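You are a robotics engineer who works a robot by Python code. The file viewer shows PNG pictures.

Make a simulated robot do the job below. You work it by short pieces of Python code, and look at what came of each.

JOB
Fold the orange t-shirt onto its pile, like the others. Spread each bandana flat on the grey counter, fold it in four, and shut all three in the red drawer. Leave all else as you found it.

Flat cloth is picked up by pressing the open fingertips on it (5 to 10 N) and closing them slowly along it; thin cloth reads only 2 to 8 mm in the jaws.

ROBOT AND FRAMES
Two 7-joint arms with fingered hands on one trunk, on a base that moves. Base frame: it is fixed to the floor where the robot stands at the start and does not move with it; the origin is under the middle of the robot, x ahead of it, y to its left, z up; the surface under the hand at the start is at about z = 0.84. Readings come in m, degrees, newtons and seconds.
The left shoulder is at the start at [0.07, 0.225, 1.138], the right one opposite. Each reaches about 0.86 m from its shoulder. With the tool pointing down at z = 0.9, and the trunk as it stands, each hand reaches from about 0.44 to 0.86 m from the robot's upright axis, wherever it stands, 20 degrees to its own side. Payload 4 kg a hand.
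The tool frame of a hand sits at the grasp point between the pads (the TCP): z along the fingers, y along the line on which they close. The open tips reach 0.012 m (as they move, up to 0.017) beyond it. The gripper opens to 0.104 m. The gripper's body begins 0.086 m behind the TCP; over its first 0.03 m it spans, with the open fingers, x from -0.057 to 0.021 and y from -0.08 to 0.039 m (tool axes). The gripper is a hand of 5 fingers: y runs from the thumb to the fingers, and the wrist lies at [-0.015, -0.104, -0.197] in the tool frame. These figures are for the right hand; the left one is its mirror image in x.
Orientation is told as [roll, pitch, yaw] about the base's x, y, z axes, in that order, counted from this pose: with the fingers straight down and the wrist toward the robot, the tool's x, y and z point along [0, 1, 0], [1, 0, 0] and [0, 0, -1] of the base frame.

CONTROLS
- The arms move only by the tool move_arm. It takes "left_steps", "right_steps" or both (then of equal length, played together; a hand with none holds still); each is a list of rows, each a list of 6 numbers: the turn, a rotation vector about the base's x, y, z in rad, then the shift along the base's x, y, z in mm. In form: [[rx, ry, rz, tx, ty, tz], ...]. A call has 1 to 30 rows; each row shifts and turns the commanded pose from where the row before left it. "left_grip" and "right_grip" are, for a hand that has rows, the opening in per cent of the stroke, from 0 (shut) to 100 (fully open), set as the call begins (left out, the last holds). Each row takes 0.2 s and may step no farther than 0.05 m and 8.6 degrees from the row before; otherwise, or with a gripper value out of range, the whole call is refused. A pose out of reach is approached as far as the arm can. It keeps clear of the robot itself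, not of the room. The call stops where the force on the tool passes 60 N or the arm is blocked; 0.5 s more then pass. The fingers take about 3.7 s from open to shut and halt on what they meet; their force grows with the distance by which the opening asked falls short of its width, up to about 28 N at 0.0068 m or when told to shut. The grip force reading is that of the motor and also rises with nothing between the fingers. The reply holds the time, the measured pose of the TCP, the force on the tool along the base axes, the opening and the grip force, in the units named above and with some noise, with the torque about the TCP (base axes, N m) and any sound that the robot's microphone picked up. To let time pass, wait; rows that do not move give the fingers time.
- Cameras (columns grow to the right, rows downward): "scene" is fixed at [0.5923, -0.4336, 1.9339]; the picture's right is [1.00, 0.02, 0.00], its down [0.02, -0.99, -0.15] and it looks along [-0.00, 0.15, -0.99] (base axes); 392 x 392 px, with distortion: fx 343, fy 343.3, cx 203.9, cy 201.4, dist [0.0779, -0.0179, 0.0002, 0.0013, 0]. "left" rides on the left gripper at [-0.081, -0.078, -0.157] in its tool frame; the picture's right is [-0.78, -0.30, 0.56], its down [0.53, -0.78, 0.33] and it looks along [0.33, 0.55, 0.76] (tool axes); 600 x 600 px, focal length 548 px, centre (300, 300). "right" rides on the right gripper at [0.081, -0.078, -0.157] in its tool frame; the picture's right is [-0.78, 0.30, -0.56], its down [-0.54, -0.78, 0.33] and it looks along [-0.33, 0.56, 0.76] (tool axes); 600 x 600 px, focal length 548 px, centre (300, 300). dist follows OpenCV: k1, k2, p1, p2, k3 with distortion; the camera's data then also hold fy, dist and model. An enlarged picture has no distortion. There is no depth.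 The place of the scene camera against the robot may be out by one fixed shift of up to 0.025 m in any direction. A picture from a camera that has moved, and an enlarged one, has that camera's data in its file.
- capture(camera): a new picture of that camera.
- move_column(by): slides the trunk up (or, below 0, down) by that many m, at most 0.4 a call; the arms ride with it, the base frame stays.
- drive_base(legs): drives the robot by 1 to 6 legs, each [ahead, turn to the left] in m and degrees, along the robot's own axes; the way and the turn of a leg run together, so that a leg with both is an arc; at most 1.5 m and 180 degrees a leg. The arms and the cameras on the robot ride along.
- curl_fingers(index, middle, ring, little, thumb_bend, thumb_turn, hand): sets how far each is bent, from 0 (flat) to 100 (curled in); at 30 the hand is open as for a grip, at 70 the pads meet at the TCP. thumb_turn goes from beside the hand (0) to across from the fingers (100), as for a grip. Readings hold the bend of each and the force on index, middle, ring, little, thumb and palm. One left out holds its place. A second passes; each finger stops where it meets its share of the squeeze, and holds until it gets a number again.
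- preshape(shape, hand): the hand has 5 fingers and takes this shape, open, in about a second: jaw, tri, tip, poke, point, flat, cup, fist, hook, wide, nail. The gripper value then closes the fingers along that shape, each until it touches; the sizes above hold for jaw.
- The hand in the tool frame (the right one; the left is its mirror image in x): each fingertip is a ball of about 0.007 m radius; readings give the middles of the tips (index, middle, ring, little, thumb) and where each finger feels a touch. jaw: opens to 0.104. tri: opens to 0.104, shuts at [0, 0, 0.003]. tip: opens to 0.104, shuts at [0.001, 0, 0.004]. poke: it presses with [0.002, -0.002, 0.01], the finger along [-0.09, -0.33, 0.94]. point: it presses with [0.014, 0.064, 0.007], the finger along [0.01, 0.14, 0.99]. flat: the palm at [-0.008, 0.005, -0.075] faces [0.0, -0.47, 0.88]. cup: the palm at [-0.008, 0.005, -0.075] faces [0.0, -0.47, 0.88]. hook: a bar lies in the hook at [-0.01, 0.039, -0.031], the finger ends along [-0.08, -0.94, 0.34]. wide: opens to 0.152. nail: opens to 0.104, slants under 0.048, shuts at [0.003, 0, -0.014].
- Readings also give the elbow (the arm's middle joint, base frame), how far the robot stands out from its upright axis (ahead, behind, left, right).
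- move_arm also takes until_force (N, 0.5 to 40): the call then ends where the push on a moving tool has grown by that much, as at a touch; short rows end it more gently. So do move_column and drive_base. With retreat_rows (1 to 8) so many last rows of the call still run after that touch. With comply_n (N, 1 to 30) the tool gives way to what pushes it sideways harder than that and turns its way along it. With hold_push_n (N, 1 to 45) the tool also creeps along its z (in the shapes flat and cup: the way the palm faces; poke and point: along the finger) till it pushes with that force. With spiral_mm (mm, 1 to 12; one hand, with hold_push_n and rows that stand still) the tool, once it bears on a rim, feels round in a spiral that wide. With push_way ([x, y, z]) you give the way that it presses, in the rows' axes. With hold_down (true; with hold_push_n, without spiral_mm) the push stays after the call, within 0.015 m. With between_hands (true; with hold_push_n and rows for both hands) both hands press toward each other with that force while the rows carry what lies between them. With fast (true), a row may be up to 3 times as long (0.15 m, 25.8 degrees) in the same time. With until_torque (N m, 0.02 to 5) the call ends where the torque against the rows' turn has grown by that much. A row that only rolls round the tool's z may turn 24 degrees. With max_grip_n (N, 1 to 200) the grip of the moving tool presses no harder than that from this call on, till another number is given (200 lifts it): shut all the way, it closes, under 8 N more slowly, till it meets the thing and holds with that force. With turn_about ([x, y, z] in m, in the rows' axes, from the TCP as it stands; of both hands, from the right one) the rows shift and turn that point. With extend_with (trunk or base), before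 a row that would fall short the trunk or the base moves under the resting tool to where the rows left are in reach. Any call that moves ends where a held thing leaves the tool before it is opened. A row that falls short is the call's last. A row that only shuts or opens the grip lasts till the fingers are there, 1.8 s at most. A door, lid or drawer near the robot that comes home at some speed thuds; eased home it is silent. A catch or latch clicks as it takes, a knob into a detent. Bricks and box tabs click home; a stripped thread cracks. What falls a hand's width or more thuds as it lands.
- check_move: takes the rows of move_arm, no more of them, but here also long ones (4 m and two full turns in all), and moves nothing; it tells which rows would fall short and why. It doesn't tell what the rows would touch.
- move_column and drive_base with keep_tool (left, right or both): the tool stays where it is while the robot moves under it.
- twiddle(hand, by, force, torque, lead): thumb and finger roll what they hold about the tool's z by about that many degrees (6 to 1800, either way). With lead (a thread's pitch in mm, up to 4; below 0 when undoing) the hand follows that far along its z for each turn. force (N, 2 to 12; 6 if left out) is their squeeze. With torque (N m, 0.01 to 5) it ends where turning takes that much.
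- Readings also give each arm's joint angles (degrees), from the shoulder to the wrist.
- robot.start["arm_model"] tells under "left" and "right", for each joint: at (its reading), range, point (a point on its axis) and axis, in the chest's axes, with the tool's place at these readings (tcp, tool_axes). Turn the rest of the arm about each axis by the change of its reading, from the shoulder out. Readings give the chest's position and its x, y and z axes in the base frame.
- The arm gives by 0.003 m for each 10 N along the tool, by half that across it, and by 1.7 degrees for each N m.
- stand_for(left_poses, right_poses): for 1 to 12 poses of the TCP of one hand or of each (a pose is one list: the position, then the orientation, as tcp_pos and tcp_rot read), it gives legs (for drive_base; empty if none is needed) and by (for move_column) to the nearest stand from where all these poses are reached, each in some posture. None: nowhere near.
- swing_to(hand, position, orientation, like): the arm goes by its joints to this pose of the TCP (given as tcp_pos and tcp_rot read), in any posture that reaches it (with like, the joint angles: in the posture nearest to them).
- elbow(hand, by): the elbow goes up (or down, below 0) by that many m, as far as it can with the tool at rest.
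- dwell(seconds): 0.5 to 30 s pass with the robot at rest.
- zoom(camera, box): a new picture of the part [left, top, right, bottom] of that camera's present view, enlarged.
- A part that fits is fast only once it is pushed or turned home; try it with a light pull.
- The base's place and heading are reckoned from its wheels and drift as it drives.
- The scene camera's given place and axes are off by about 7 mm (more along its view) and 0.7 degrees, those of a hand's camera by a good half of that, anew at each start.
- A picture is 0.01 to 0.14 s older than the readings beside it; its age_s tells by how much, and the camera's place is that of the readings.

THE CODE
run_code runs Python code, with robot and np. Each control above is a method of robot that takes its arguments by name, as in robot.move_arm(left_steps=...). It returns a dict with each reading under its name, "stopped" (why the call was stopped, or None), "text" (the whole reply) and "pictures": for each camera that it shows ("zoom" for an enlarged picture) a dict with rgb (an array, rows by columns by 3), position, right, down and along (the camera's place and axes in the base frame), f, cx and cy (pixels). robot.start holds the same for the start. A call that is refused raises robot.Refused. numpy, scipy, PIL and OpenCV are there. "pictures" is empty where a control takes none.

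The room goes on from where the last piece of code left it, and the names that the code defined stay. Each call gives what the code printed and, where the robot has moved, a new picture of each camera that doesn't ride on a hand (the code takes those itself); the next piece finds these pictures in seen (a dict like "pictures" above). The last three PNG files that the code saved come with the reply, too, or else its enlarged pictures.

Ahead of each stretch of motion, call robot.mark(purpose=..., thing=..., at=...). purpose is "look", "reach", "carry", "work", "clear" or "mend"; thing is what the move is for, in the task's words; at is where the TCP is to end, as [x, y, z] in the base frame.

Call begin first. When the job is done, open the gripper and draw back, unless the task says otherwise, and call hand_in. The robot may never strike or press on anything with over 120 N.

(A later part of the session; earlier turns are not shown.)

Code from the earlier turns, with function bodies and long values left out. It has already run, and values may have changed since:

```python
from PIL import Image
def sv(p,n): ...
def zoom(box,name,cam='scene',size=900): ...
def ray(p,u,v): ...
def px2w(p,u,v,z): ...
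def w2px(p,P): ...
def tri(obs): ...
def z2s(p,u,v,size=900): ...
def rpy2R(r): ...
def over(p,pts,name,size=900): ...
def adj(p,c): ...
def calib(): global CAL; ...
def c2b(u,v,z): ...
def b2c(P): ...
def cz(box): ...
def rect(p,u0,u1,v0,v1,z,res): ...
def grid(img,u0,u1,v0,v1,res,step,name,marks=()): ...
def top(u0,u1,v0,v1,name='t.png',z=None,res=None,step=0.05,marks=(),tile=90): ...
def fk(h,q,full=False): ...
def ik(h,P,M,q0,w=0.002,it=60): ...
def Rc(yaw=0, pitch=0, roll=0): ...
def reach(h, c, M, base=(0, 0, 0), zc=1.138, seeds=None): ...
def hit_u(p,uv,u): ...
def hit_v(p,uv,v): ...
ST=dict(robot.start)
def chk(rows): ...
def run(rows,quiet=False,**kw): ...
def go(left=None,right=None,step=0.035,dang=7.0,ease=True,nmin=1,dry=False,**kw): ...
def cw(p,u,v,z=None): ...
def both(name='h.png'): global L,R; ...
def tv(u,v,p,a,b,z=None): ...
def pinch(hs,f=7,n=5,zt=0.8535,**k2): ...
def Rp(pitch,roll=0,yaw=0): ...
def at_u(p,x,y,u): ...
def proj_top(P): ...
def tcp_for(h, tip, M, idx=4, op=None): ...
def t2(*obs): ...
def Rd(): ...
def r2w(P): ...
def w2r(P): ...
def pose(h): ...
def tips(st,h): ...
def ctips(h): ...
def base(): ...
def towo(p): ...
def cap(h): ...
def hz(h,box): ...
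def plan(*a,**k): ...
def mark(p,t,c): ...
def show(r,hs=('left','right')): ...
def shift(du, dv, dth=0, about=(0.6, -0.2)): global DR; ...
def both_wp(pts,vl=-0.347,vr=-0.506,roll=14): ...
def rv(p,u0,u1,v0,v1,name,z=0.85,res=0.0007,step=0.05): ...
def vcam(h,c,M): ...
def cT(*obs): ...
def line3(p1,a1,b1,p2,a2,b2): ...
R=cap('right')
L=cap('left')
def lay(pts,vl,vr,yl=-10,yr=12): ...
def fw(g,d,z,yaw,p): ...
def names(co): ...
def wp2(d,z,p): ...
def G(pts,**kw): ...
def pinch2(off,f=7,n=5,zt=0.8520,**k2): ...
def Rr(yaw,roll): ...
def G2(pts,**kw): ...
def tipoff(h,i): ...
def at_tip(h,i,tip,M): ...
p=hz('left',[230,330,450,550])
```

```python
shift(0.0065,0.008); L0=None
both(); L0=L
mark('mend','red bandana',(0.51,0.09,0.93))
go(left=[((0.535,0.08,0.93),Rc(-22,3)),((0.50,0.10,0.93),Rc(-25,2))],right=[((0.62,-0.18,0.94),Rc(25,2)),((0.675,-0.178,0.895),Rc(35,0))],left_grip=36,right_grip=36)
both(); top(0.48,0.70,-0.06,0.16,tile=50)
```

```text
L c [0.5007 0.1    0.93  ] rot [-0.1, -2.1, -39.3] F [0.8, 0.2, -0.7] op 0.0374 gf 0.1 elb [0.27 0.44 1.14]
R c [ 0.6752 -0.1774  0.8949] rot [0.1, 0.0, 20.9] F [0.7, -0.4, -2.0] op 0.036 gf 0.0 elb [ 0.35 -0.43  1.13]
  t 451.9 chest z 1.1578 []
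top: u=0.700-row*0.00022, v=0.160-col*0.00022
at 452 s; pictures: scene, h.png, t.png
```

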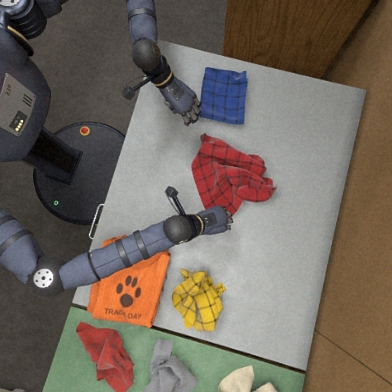

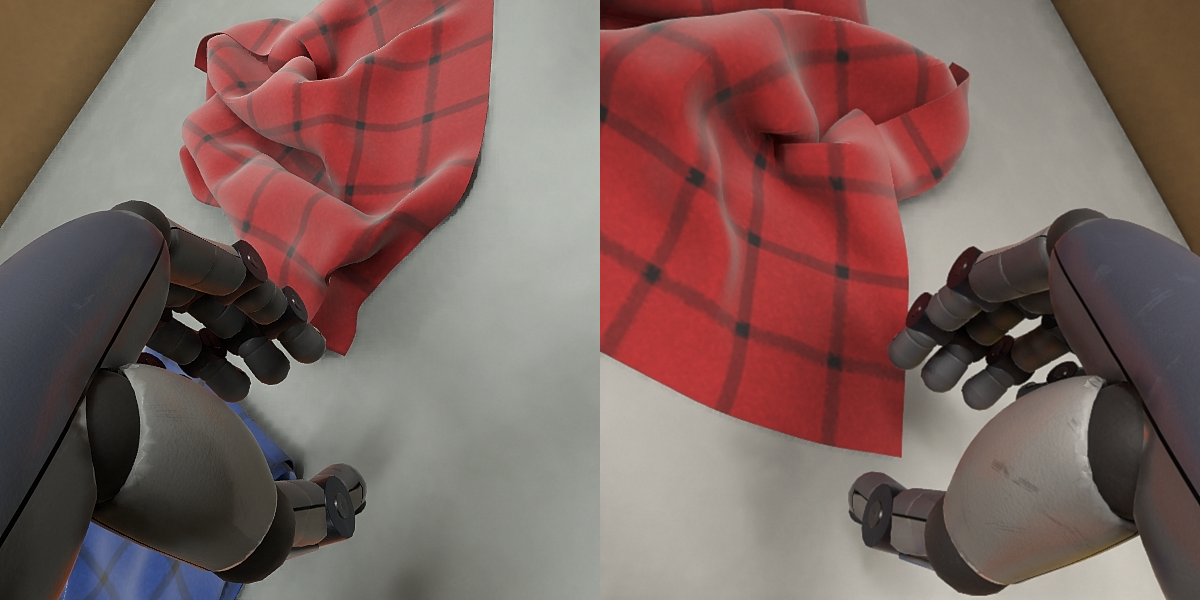

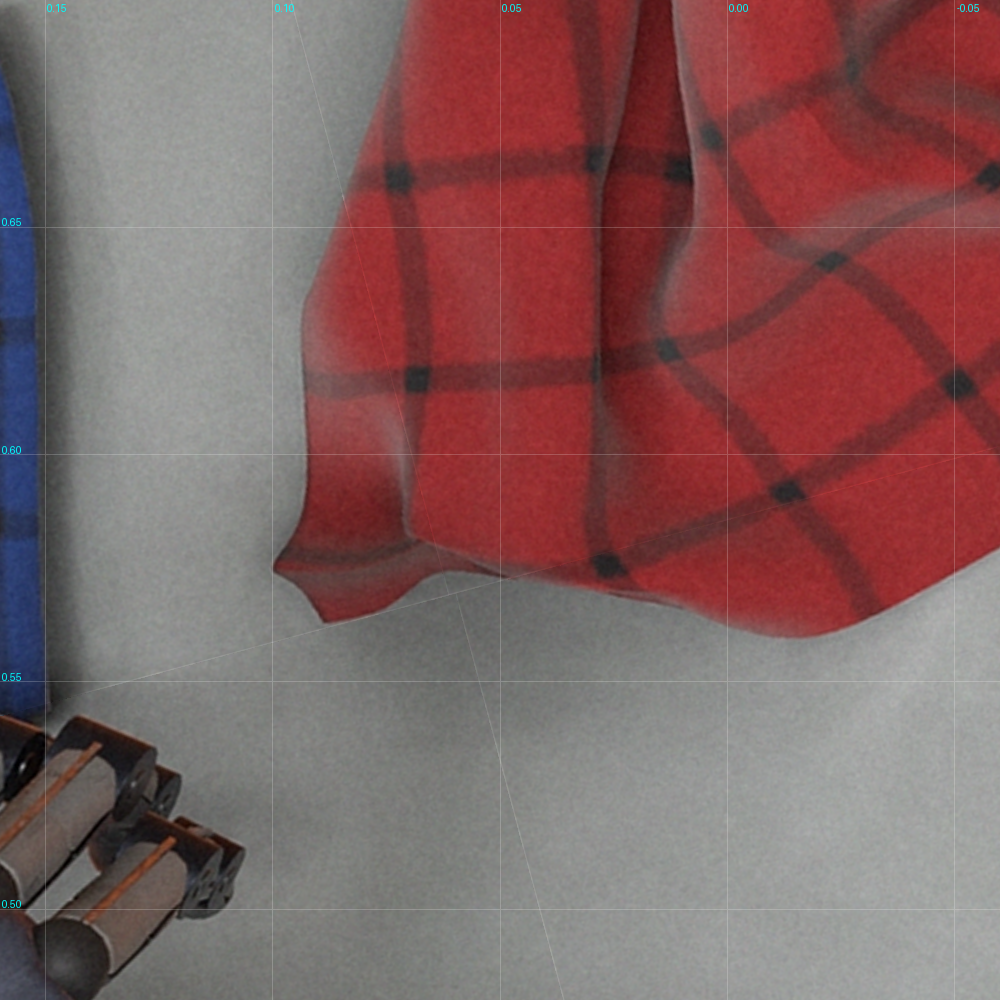

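```python
print(tv(0.575,0.0995,L0,331,490),tv(0.582,0.0698,L0,364,426.6),tv(0.563,0.088,L0,382,514.5),tv(0.563,0.088,L,346,357),tv(0.616,0.0683,L,287,254))
print(cw(R,301,457),cw(R,304,372),cw(R,228,447),cw(R,234,361))
```

```text
(array([0.5776, 0.0902, 0.8666]), 0.0002) (array([0.5845, 0.0604, 0.868 ]), 0.0005) (array([0.5634, 0.0867, 0.8433]), 0.0002) (array([0.5633, 0.0874, 0.842 ]), 0.0001) (array([0.618 , 0.0603, 0.8692]), 0.0011)
[ 0.7009 -0.2005  0.843 ] [ 0.7242 -0.169   0.843 ] [ 0.6717 -0.1794  0.843 ] [ 0.6929 -0.1492  0.843 ]
at 452 s; pictures: none, as the robot has not moved
```

```python
rows=go(left=[((0.55,0.083,0.915),Rc(-12,0)),((0.574,0.075,0.892),Rc(-5,0)),((0.575,0.075,0.865),Rc(-5,0))],
        right=[((0.692,-0.171,0.892),Rc(55,0)),((0.705,-0.166,0.88),Rc(70,0)),((0.7065,-0.165,0.864),Rc(72,0))],step=0.02,dry=True)
```

```text
9 rows every row is in reach
left fingertips at the last pose, as now bent (base frame): [[0.604, -0.083, 0.861], [0.611, -0.067, 0.861], [0.616, -0.051, 0.865], [0.623, -0.039, 0.877], [0.557, -0.06, 0.862]]
right fingertips at the last pose, as now bent (base frame): [[0.66, -0.31, 0.86], [0.675, -0.319, 0.86], [0.689, -0.328, 0.863], [0.703, -0.334, 0.877], [0.637, -0.357, 0.861]]
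at 452 s; pictures: scene
```

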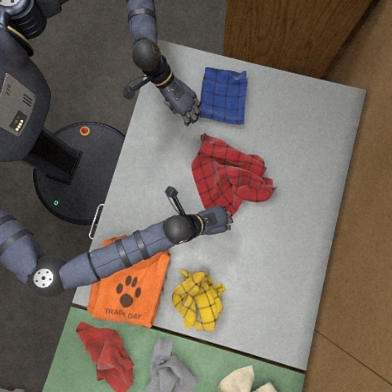

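```python
run(rows,right_grip=33); both(); print(ctips('left'),ctips('right'))
```

```text
L c [0.575  0.0745 0.8645] rot [0.3, 0.0, -19.4] F [1.4, 1.3, 1.5] op 0.0374 gf 0.0 elb [0.34 0.37 1.11]
R c [ 0.7059 -0.1653  0.8645] rot [0.0, -0.2, 57.3] F [1.5, -1.6, 0.3] op 0.0346 gf 0.1 elb [ 0.38 -0.3   1.1 ]
  t 454.2 chest z 1.1601 []
[[0.599  0.067  0.8615]
 [0.6023 0.0825 0.8611]
 [0.6034 0.1001 0.8643]
 [0.6065 0.1134 0.8769]
 [0.548  0.0764 0.8611]] [[ 0.7078 -0.1411  0.8614]
 [ 0.7243 -0.1467  0.8612]
 [ 0.7399 -0.1503  0.8634]
 [ 0.7555 -0.1536  0.8766]
 [ 0.6978 -0.1887  0.8612]]
at 454 s; pictures: scene, h.png
```

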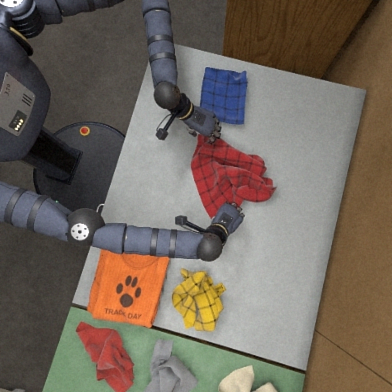

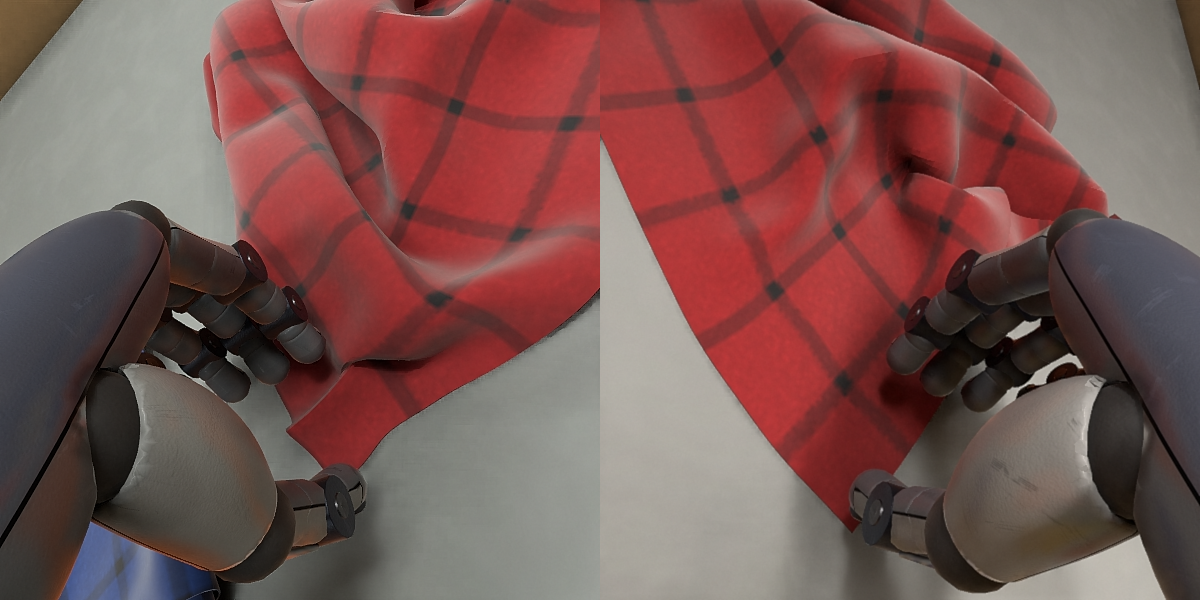

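```python
pinch2({'left':(0.003,0),'right':(0,0.001)},f=7.5)
mark('work','red bandana',(0.76,-0.22,1.22))
go(left=[((0.59,0.072,0.93),Rc(-5,4))],right=[((0.705,-0.17,0.93),Rc(62,4))],step=0.02)
both(); print(ST['left_finger forces'],ST['right_finger forces'])
```

```text
L c [0.5771 0.0744 0.8521] rot [0.2, -0.3, -19.4] F [1.1, 1.6, 6.3] op 0.0379 gf 0.0 elb [0.34 0.37 1.1 ]
R c [ 0.7055 -0.1646  0.8521] rot [-0.3, -0.1, 57.3] F [-0.3, -0.6, 6.1] op 0.0355 gf 0.1 elb [ 0.38 -0.28  1.1 ]
  t 455.7 chest z 1.1602 ['left_touch: [-, -, -, -, [-0.0026, -0.0302, 0.0123]]']
L c [0.5764 0.0743 0.853 ] rot [0.1, -0.1, -19.5] F [0.7, 1.2, 6.8] op 0.0 gf 28.0 elb [0.34 0.37 1.1 ]
R c [ 0.7051 -0.1647  0.8519] rot [-0.3, -0.3, 57.3] F [-0.2, -3.6, 9.0] op 0.0 gf 27.6 elb [ 0.38 -0.28  1.1 ]
  t 459.1 chest z 1.1602 ['left_touch: [-, -, -, -, [-0.0043, -0.015, 0.013]]']
L c [0.5906 0.073  0.9235] rot [-0.1, -3.6, -19.0] F [1.8, 0.3, -1.1] op 0.0 gf 27.4 elb [0.34 0.38 1.13]
R c [ 0.7058 -0.17    0.9239] rot [0.2, -3.8, 48.2] F [0.3, 0.7, 0.3] op 0.0 gf 28.0 elb [ 0.37 -0.37  1.11]
  t 461.5 chest z 1.1584 []
[0.1, 0.1, 0.0, 0.0, 0.1, 0.0] [0.0, 0.1, 0.1, 0.0, 0.1, 0.0]
at 462 s; pictures: scene, h.png
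```

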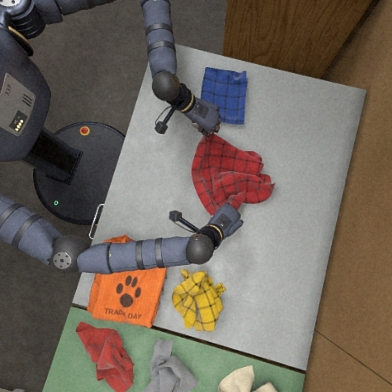

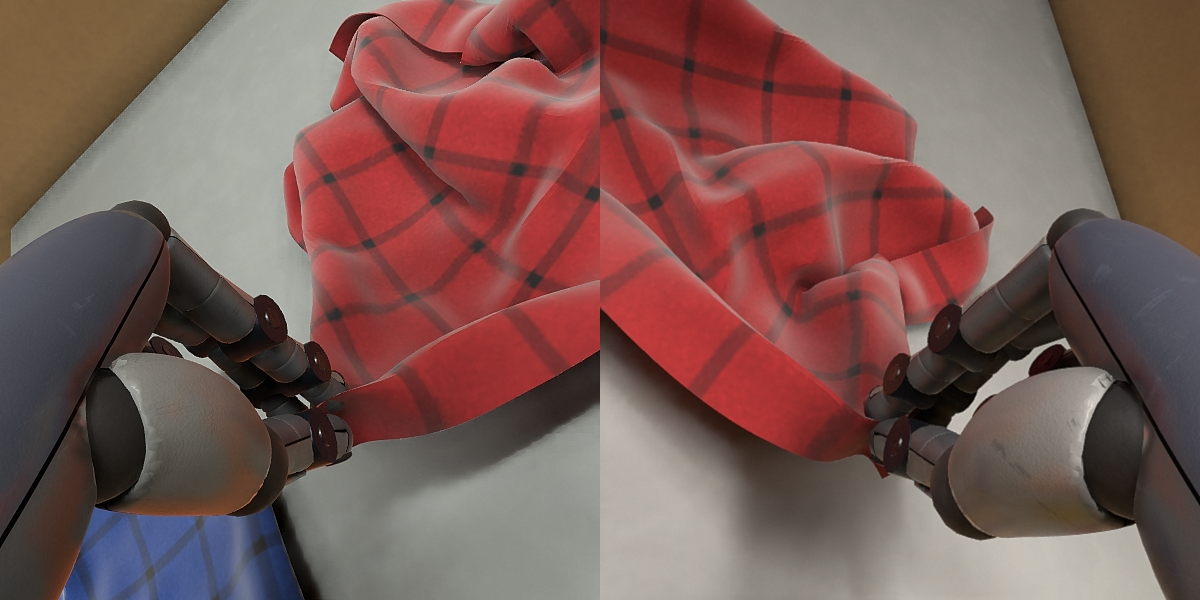

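```python
rows=go(left=[((0.68,0.074,1.06),Rc(-8,16)),((0.765,0.078,1.22),Rc(-8,28))],right=[((0.735,-0.19,1.06),Rc(38,16)),((0.765,-0.202,1.22),Rc(20,28))],step=0.035,dry=True)
run(rows); robot.dwell(seconds=0.8)
both(); p=cz([150,100,300,250]); Image.fromarray(p['rgb']).resize((1000,1000),Image.LANCZOS).save('z.png')
```

```text
12 rows every row is in reach
left fingertips at the last pose, as now bent (base frame): [[0.772, -0.123, 1.218], [0.775, -0.106, 1.216], [0.779, -0.088, 1.22], [0.781, -0.072, 1.232], [0.762, -0.112, 1.212]]
right fingertips at the last pose, as now bent (base frame): [[0.702, -0.378, 1.217], [0.704, -0.394, 1.219], [0.702, -0.412, 1.22], [0.7, -0.428, 1.232], [0.695, -0.385, 1.214]]
L c [0.7655 0.0782 1.2197] rot [-0.1, -28.0, -22.5] F [0.9, 0.4, -1.4] op 0.0 gf 28.3 elb [0.37 0.31 1.23]
R c [ 0.765  -0.2021  1.2198] rot [0.0, -27.8, 5.5] F [-0.5, -0.5, -1.8] op 0.0 gf 28.1 elb [ 0.34 -0.42  1.23]
  t 464.4 chest z 1.1577 []
at 466 s; pictures: scene, h.png, z.png
```

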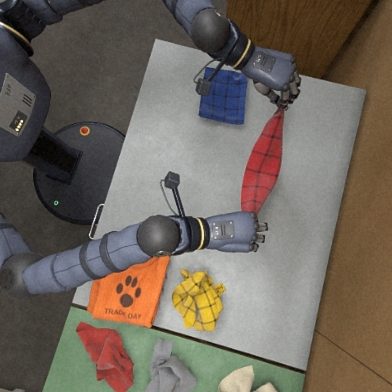

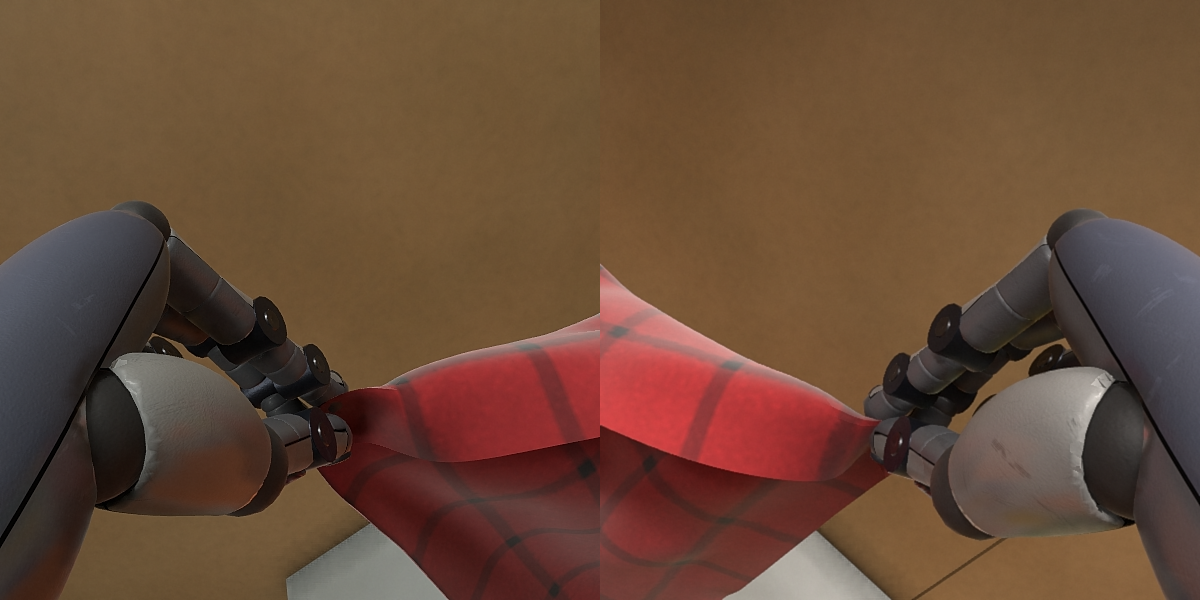

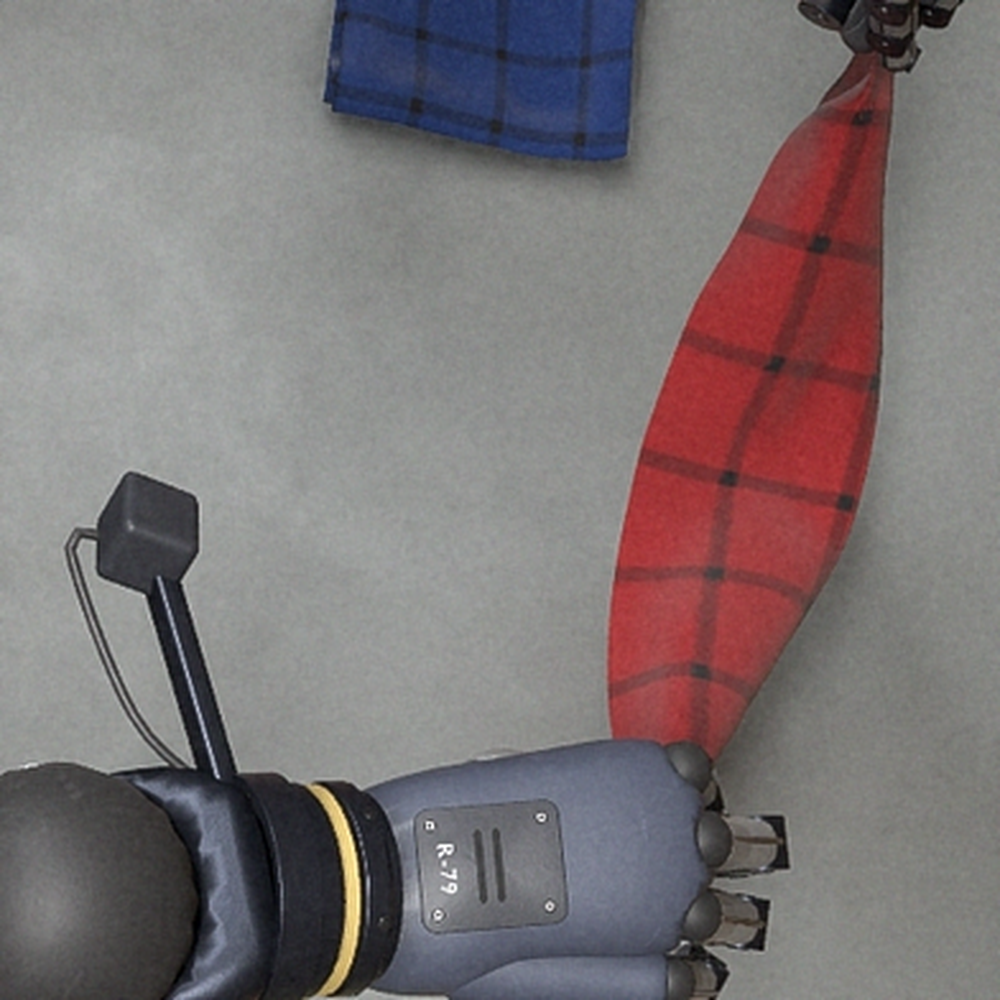

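```python
PP=[(0.76,1.14,28),(0.72,1.085,27),(0.62,0.985,24),(0.52,0.905,20),(0.475,0.875,16)]
mark('work','red bandana',(0.475,-0.206,0.875))
go(left=[((u,0.080,z),Rc(-8,p)) for u,z,p in PP],right=[((u,-0.206,z),Rc(20,p)) for u,z,p in PP],step=0.025)
both(); top(0.33,0.83,-0.31,0.19)
```

```text
L c [0.4743 0.08   0.8753] rot [0.3, -16.3, -22.1] F [1.9, 0.6, -0.5] op 0.0 gf 27.9 elb [0.28 0.42 1.08]
R c [ 0.4754 -0.2058  0.8759] rot [-0.1, -16.2, 5.6] F [-1.2, -1.0, 0.0] op 0.0 gf 28.0 elb [ 0.22 -0.56  1.08]
  t 470.5 chest z 1.1574 []
top: u=0.830-row*0.00050, v=0.190-col*0.00050
at 471 s; pictures: scene, h.png, t.png
```

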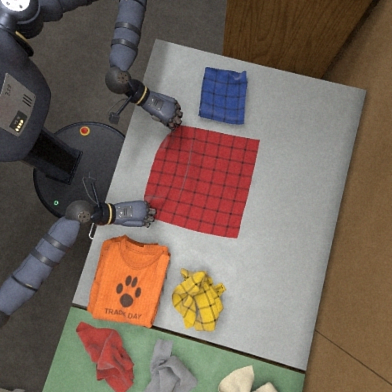

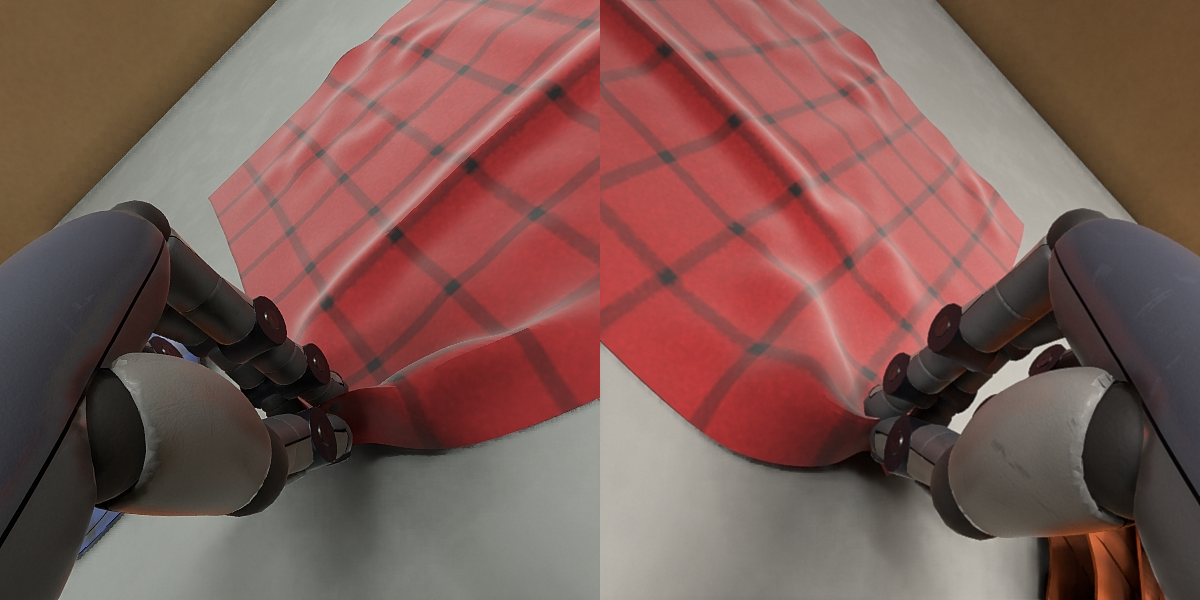

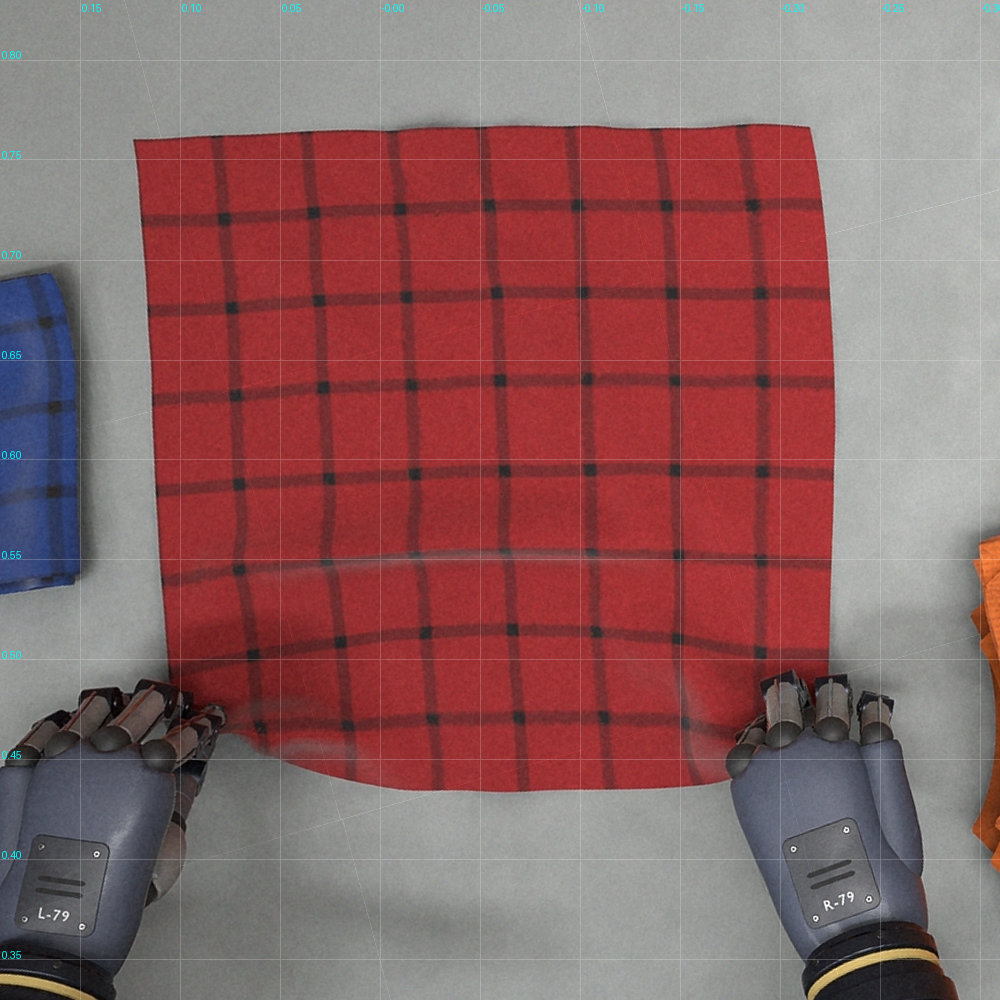

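```python
mark('clear','red bandana',(0.50,-0.215,0.93))
go(left=[((0.476,0.081,0.869),Rc(-8,18))],right=[((0.477,-0.207,0.869),Rc(20,18))],step=0.004,ease=False,quiet=True)
go(left=[((0.476,0.083,0.876),Rc(-8,16))],right=[((0.477,-0.209,0.876),Rc(20,16))],nmin=4,ease=False,left_grip=34,right_grip=34,quiet=True)
go(left=[((0.478,0.095,0.905),Rc(-8,10)),((0.495,0.115,0.93),Rc(-8,4))],right=[((0.478,-0.213,0.905),Rc(16,10)),((0.495,-0.222,0.93),Rc(10,4))],step=0.025)
robot.dwell(seconds=0.8)
both(); top(0.33,0.83,-0.31,0.19)
```

```text
L c [0.4953 0.1153 0.9299] rot [-0.3, -3.9, -22.2] F [1.6, 0.4, -0.4] op 0.035 gf 0.1 elb [0.27 0.44 1.13]
R c [ 0.4949 -0.2216  0.9298] rot [0.1, -3.9, -4.2] F [-1.5, 0.7, -1.7] op 0.0353 gf 0.0 elb [ 0.25 -0.54  1.12]
  t 474.2 chest z 1.1579 []
top: u=0.830-row*0.00050, v=0.190-col*0.00050
at 475 s; pictures: scene, h.png, t.png
```

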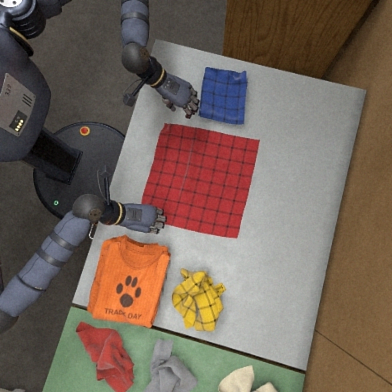

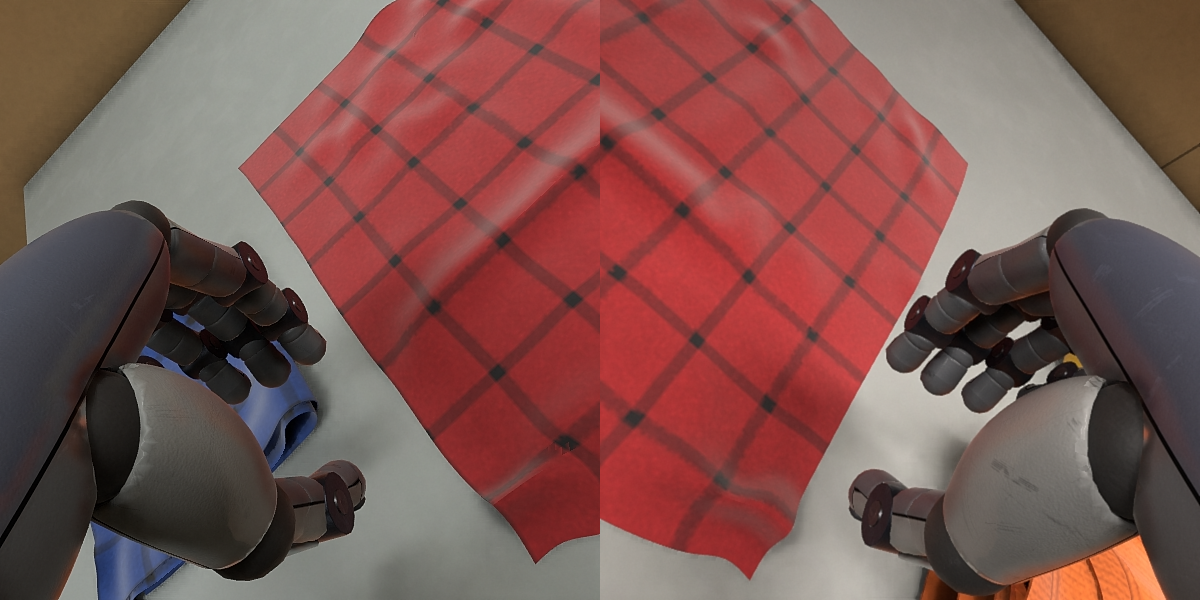

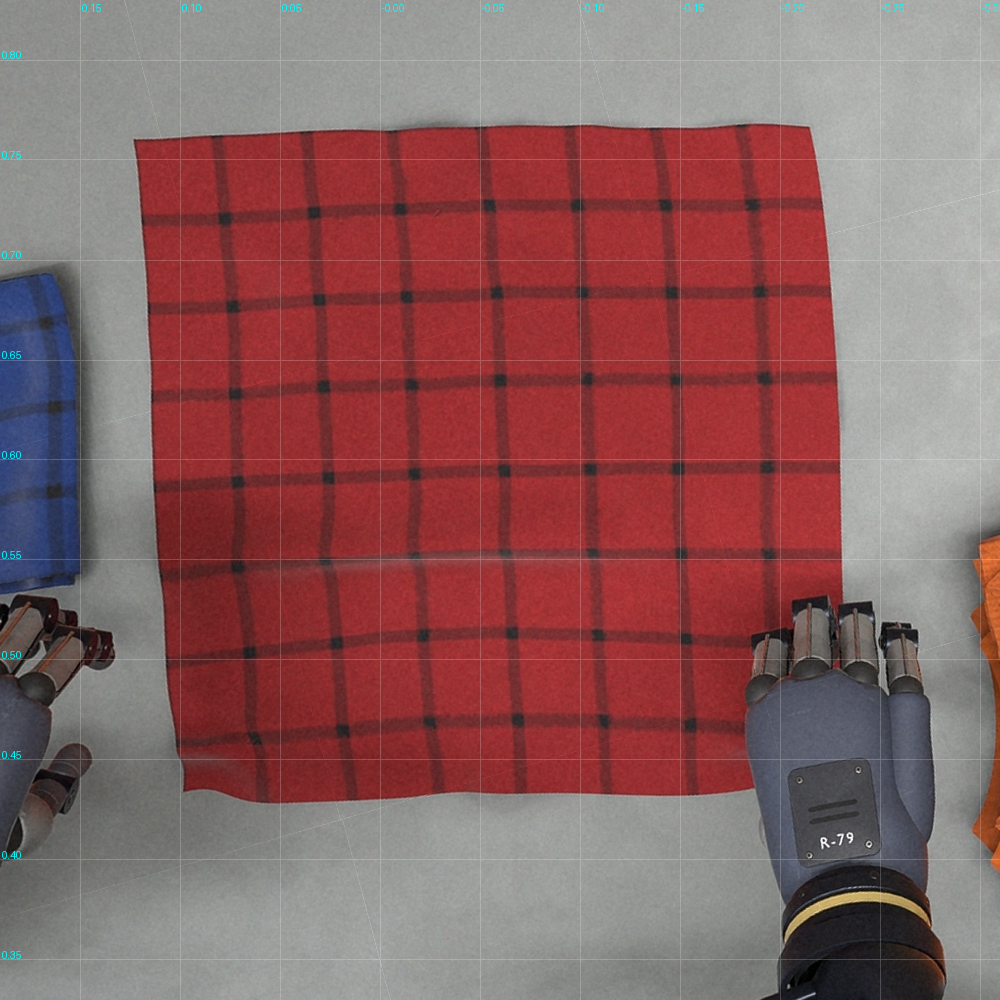

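```python
mark('reach','red bandana',(0.598,-0.212,0.853))
go(left=[((0.575,0.098,0.90),Rc(-5,1)),((0.589,0.095,0.865),Rc(-3,0))],right=[((0.583,-0.213,0.90),Rc(8,1)),((0.598,-0.212,0.865),Rc(7,0))],step=0.025,left_grip=36,right_grip=36)
both(); print(ctips('left'),ctips('right'))
```

```text
L c [0.5886 0.0953 0.865 ] rot [0.3, 0.2, -17.4] F [1.7, -0.6, 1.1] op 0.0365 gf 0.1 elb [0.33 0.38 1.1 ]
R c [ 0.5988 -0.2118  0.8651] rot [0.1, 0.0, -7.4] F [-0.4, -0.2, -0.2] op 0.0367 gf 0.0 elb [ 0.31 -0.48  1.09]
  t 476.9 chest z 1.1578 []
[[0.614  0.0883 0.8608]
 [0.6147 0.1042 0.8605]
 [0.6168 0.1214 0.8654]
 [0.6191 0.1371 0.877 ]
 [0.5628 0.0975 0.8622]] [[ 0.6224 -0.2026  0.861 ]
 [ 0.6258 -0.2189  0.8614]
 [ 0.6282 -0.2361  0.865 ]
 [ 0.6312 -0.2512  0.8756]
 [ 0.573  -0.2153  0.8619]]
at 477 s; pictures: scene, h.png
```

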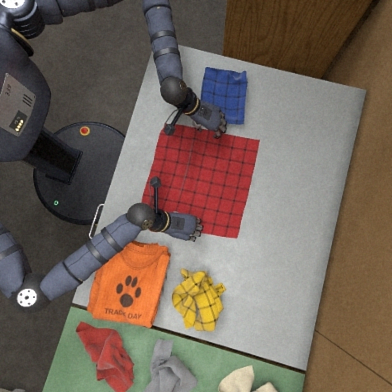

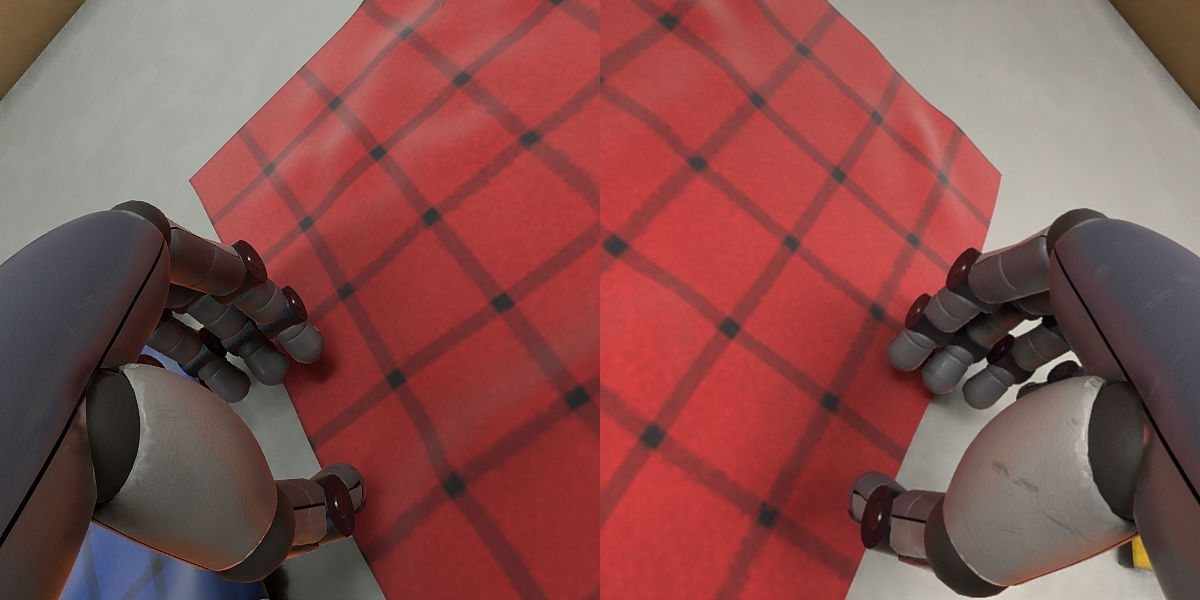

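```python
a=cw(L,396,378,0.842); b=cw(R,231,401,0.842); print(a,b,cw(L,315,443,0.842),cw(R,303,455,0.842))
dl=cw(L,315,443,0.842)[0]+0.003-pose('left')[0][0]; dr=cw(R,303,455,0.842)[0]+0.002-pose('right')[0][0]; print(dl,dr)
assert abs(dl)<0.008 and abs(dr)<0.008
pinch2({'left':(dl,-0.001),'right':(dr,0)},f=7.5)
mark('work','red bandana',(0.47,-0.21,0.875))
go(left=[((0.60,0.092,0.93),Rc(-3,3)),((0.645,0.091,1.045),Rc(-4,12))],right=[((0.606,-0.211,0.93),Rc(6,3)),((0.645,-0.212,1.045),Rc(4,12))],step=0.025)
robot.dwell(seconds=0.5)
both(); top(0.33,0.83,-0.31,0.19)
```

```text
[0.5911 0.0693 0.842 ] [ 0.5986 -0.1938  0.842 ] [0.5872 0.1098 0.842 ] [ 0.5985 -0.2296  0.842 ]
0.001598859666548269 0.0017294942213064157
L c [0.5901 0.0938 0.8524] rot [0.2, -0.1, -17.4] F [1.9, 1.2, 8.7] op 0.0365 gf 0.1 elb [0.33 0.38 1.1 ]
R c [ 0.5999 -0.2119  0.8523] rot [0.2, -0.1, -7.4] F [-0.5, -2.3, 9.6] op 0.0374 gf 0.1 elb [ 0.31 -0.48  1.08]
  t 478.4 chest z 1.1579 []
L c [0.5906 0.0929 0.8528] rot [0.0, -0.3, -17.5] F [-0.3, -1.0, 8.2] op 0.0 gf 28.2 elb [0.33 0.38 1.1 ]
R c [ 0.5998 -0.2119  0.8514] rot [0.1, -0.5, -7.3] F [0.9, -0.4, 7.2] op 0.0 gf 28.0 elb [ 0.31 -0.48  1.08]
  t 481.6 chest z 1.158 ['right_touch: [-, [-0.0075, 0.0016, 0.0108], -, -, -]']
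L c [0.6453 0.0923 1.0394] rot [0.4, -11.6, -18.1] F [0.9, 0.7, -1.0] op 0.0 gf 27.6 elb [0.34 0.37 1.16]
R c [ 0.6453 -0.2122  1.0395] rot [0.1, -11.4, -10.7] F [-1.7, 0.4, -0.9] op 0.0 gf 27.9 elb [ 0.32 -0.48  1.16]
  t 484.3 chest z 1.1567 []
top: u=0.830-row*0.00050, v=0.190-col*0.00050
at 486 s; pictures: scene, h.png, t.png
```

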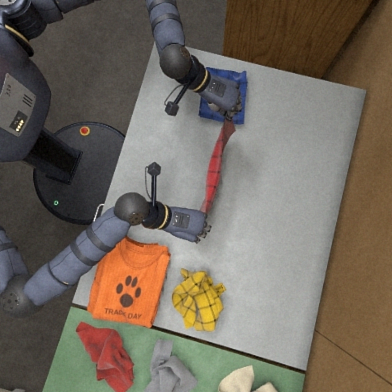

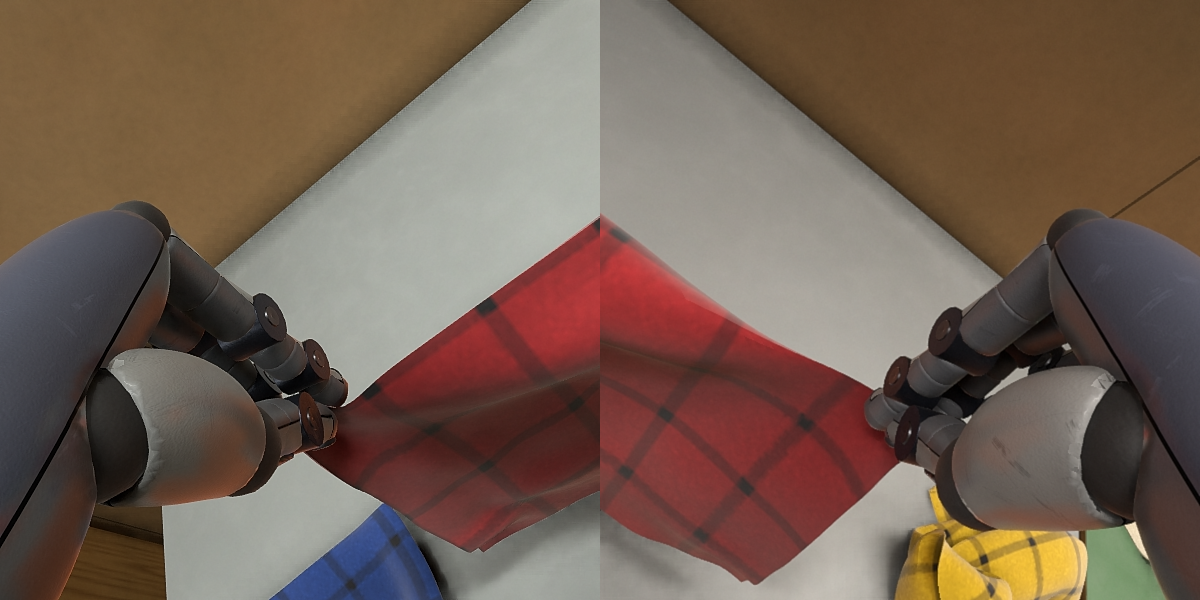

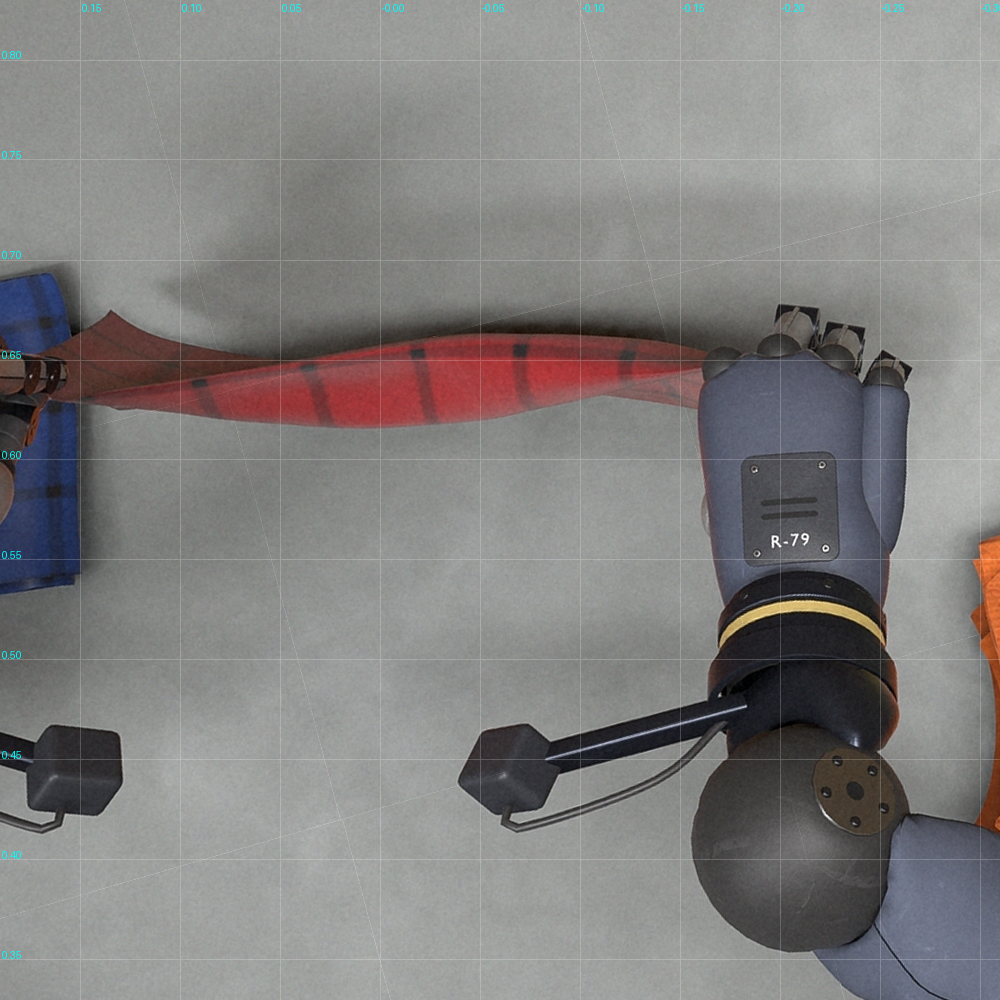

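```python
PP=[(0.636,1.002,16),(0.60,0.965,22),(0.53,0.905,33),(0.475,0.870,40)]
rows=go(left=[((u,0.091,z),Rc(-4,p)) for u,z,p in PP],right=[((u,-0.213,z),Rc(4,p)) for u,z,p in PP],step=0.02,dry=True)
```

```text
15 rows every row is in reach
left fingertips at the last pose, as now bent (base frame): [[0.495, -0.039, 0.87], [0.497, -0.018, 0.868], [0.499, -0.003, 0.87], [0.498, 0.013, 0.881], [0.49, -0.028, 0.866]]
right fingertips at the last pose, as now bent (base frame): [[0.421, -0.319, 0.868], [0.419, -0.337, 0.869], [0.411, -0.352, 0.87], [0.401, -0.365, 0.88], [0.415, -0.326, 0.87]]
at 486 s; pictures: scene
```

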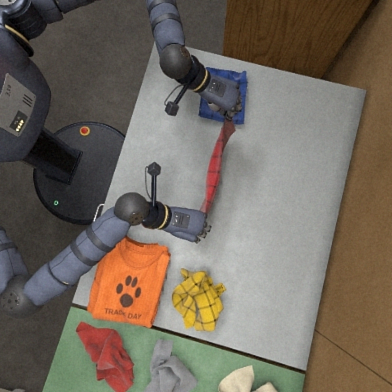

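```python
run(rows); both(); top(0.33,0.73,-0.31,0.19)
```

```text
L c [0.4749 0.0903 0.8703] rot [-0.2, -40.0, -18.2] F [2.1, -0.4, -1.5] op 0.0 gf 27.6 elb [0.26 0.42 1.03]
R c [ 0.4747 -0.2135  0.8699] rot [-0.1, -40.0, -10.2] F [-1.4, -2.0, -0.7] op 0.0 gf 28.6 elb [ 0.2  -0.54  1.02]
  t 489.0 chest z 1.158 []
top: u=0.730-row*0.00050, v=0.190-col*0.00050
at 489 s; pictures: scene, h.png, t.png
```

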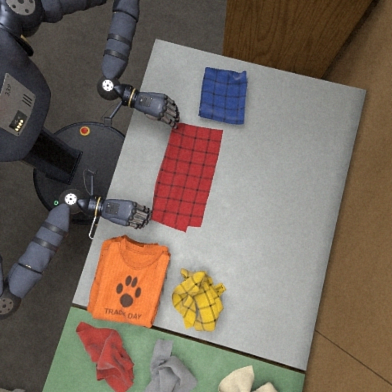

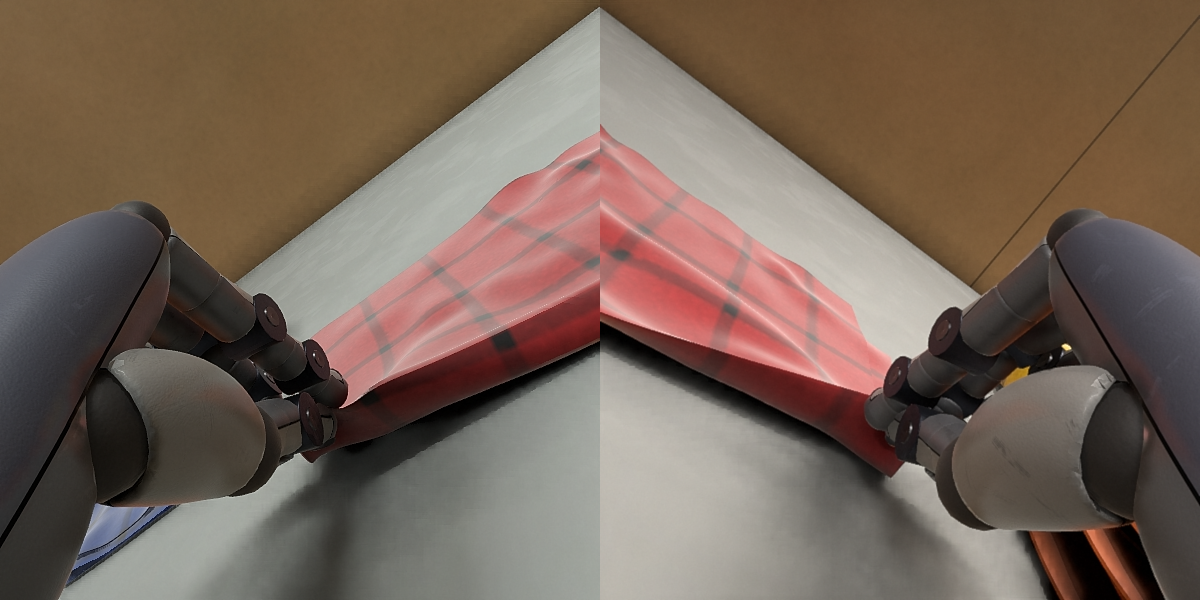

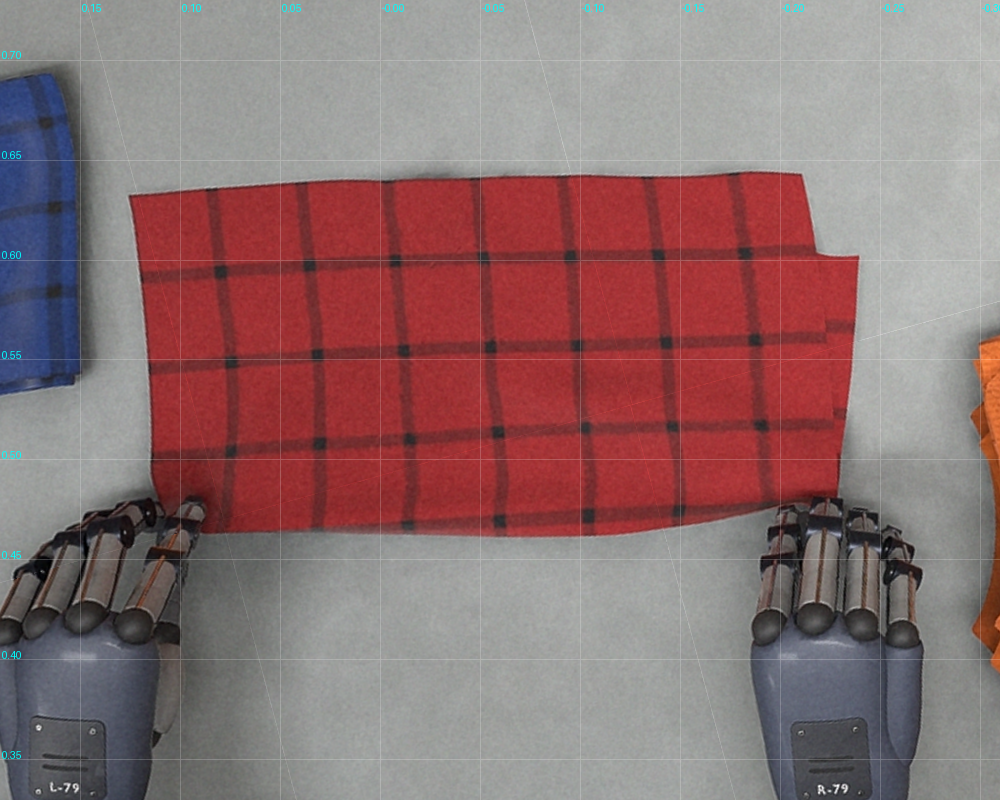

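```python
rows=go(left=[((0.435,0.091,0.868),Rc(-4,40))],right=[((0.435,-0.213,0.868),Rc(4,40))],step=0.01,dry=True)
run(rows); both(); top(0.33,0.73,-0.31,0.19)
```

```text
6 rows every row is in reach
left fingertips at the last pose, as now bent (base frame): [[0.457, -0.028, 0.868], [0.459, -0.008, 0.866], [0.46, 0.008, 0.868], [0.459, 0.024, 0.879], [0.452, -0.017, 0.864]]
right fingertips at the last pose, as now bent (base frame): [[0.382, -0.309, 0.866], [0.381, -0.327, 0.867], [0.372, -0.341, 0.868], [0.363, -0.355, 0.878], [0.377, -0.316, 0.868]]
L c [0.4342 0.0912 0.8683] rot [-0.2, -39.9, -18.2] F [3.4, 0.3, -1.4] op 0.0 gf 28.3 elb [0.24 0.42 1.02]
R c [ 0.4353 -0.213   0.8675] rot [-0.2, -40.0, -10.1] F [-1.6, -0.4, 1.4] op 0.0 gf 27.7 elb [ 0.19 -0.54  1.01]
  t 490.7 chest z 1.1573 []
top: u=0.730-row*0.00050, v=0.190-col*0.00050
at 491 s; pictures: scene, h.png, t.png
```

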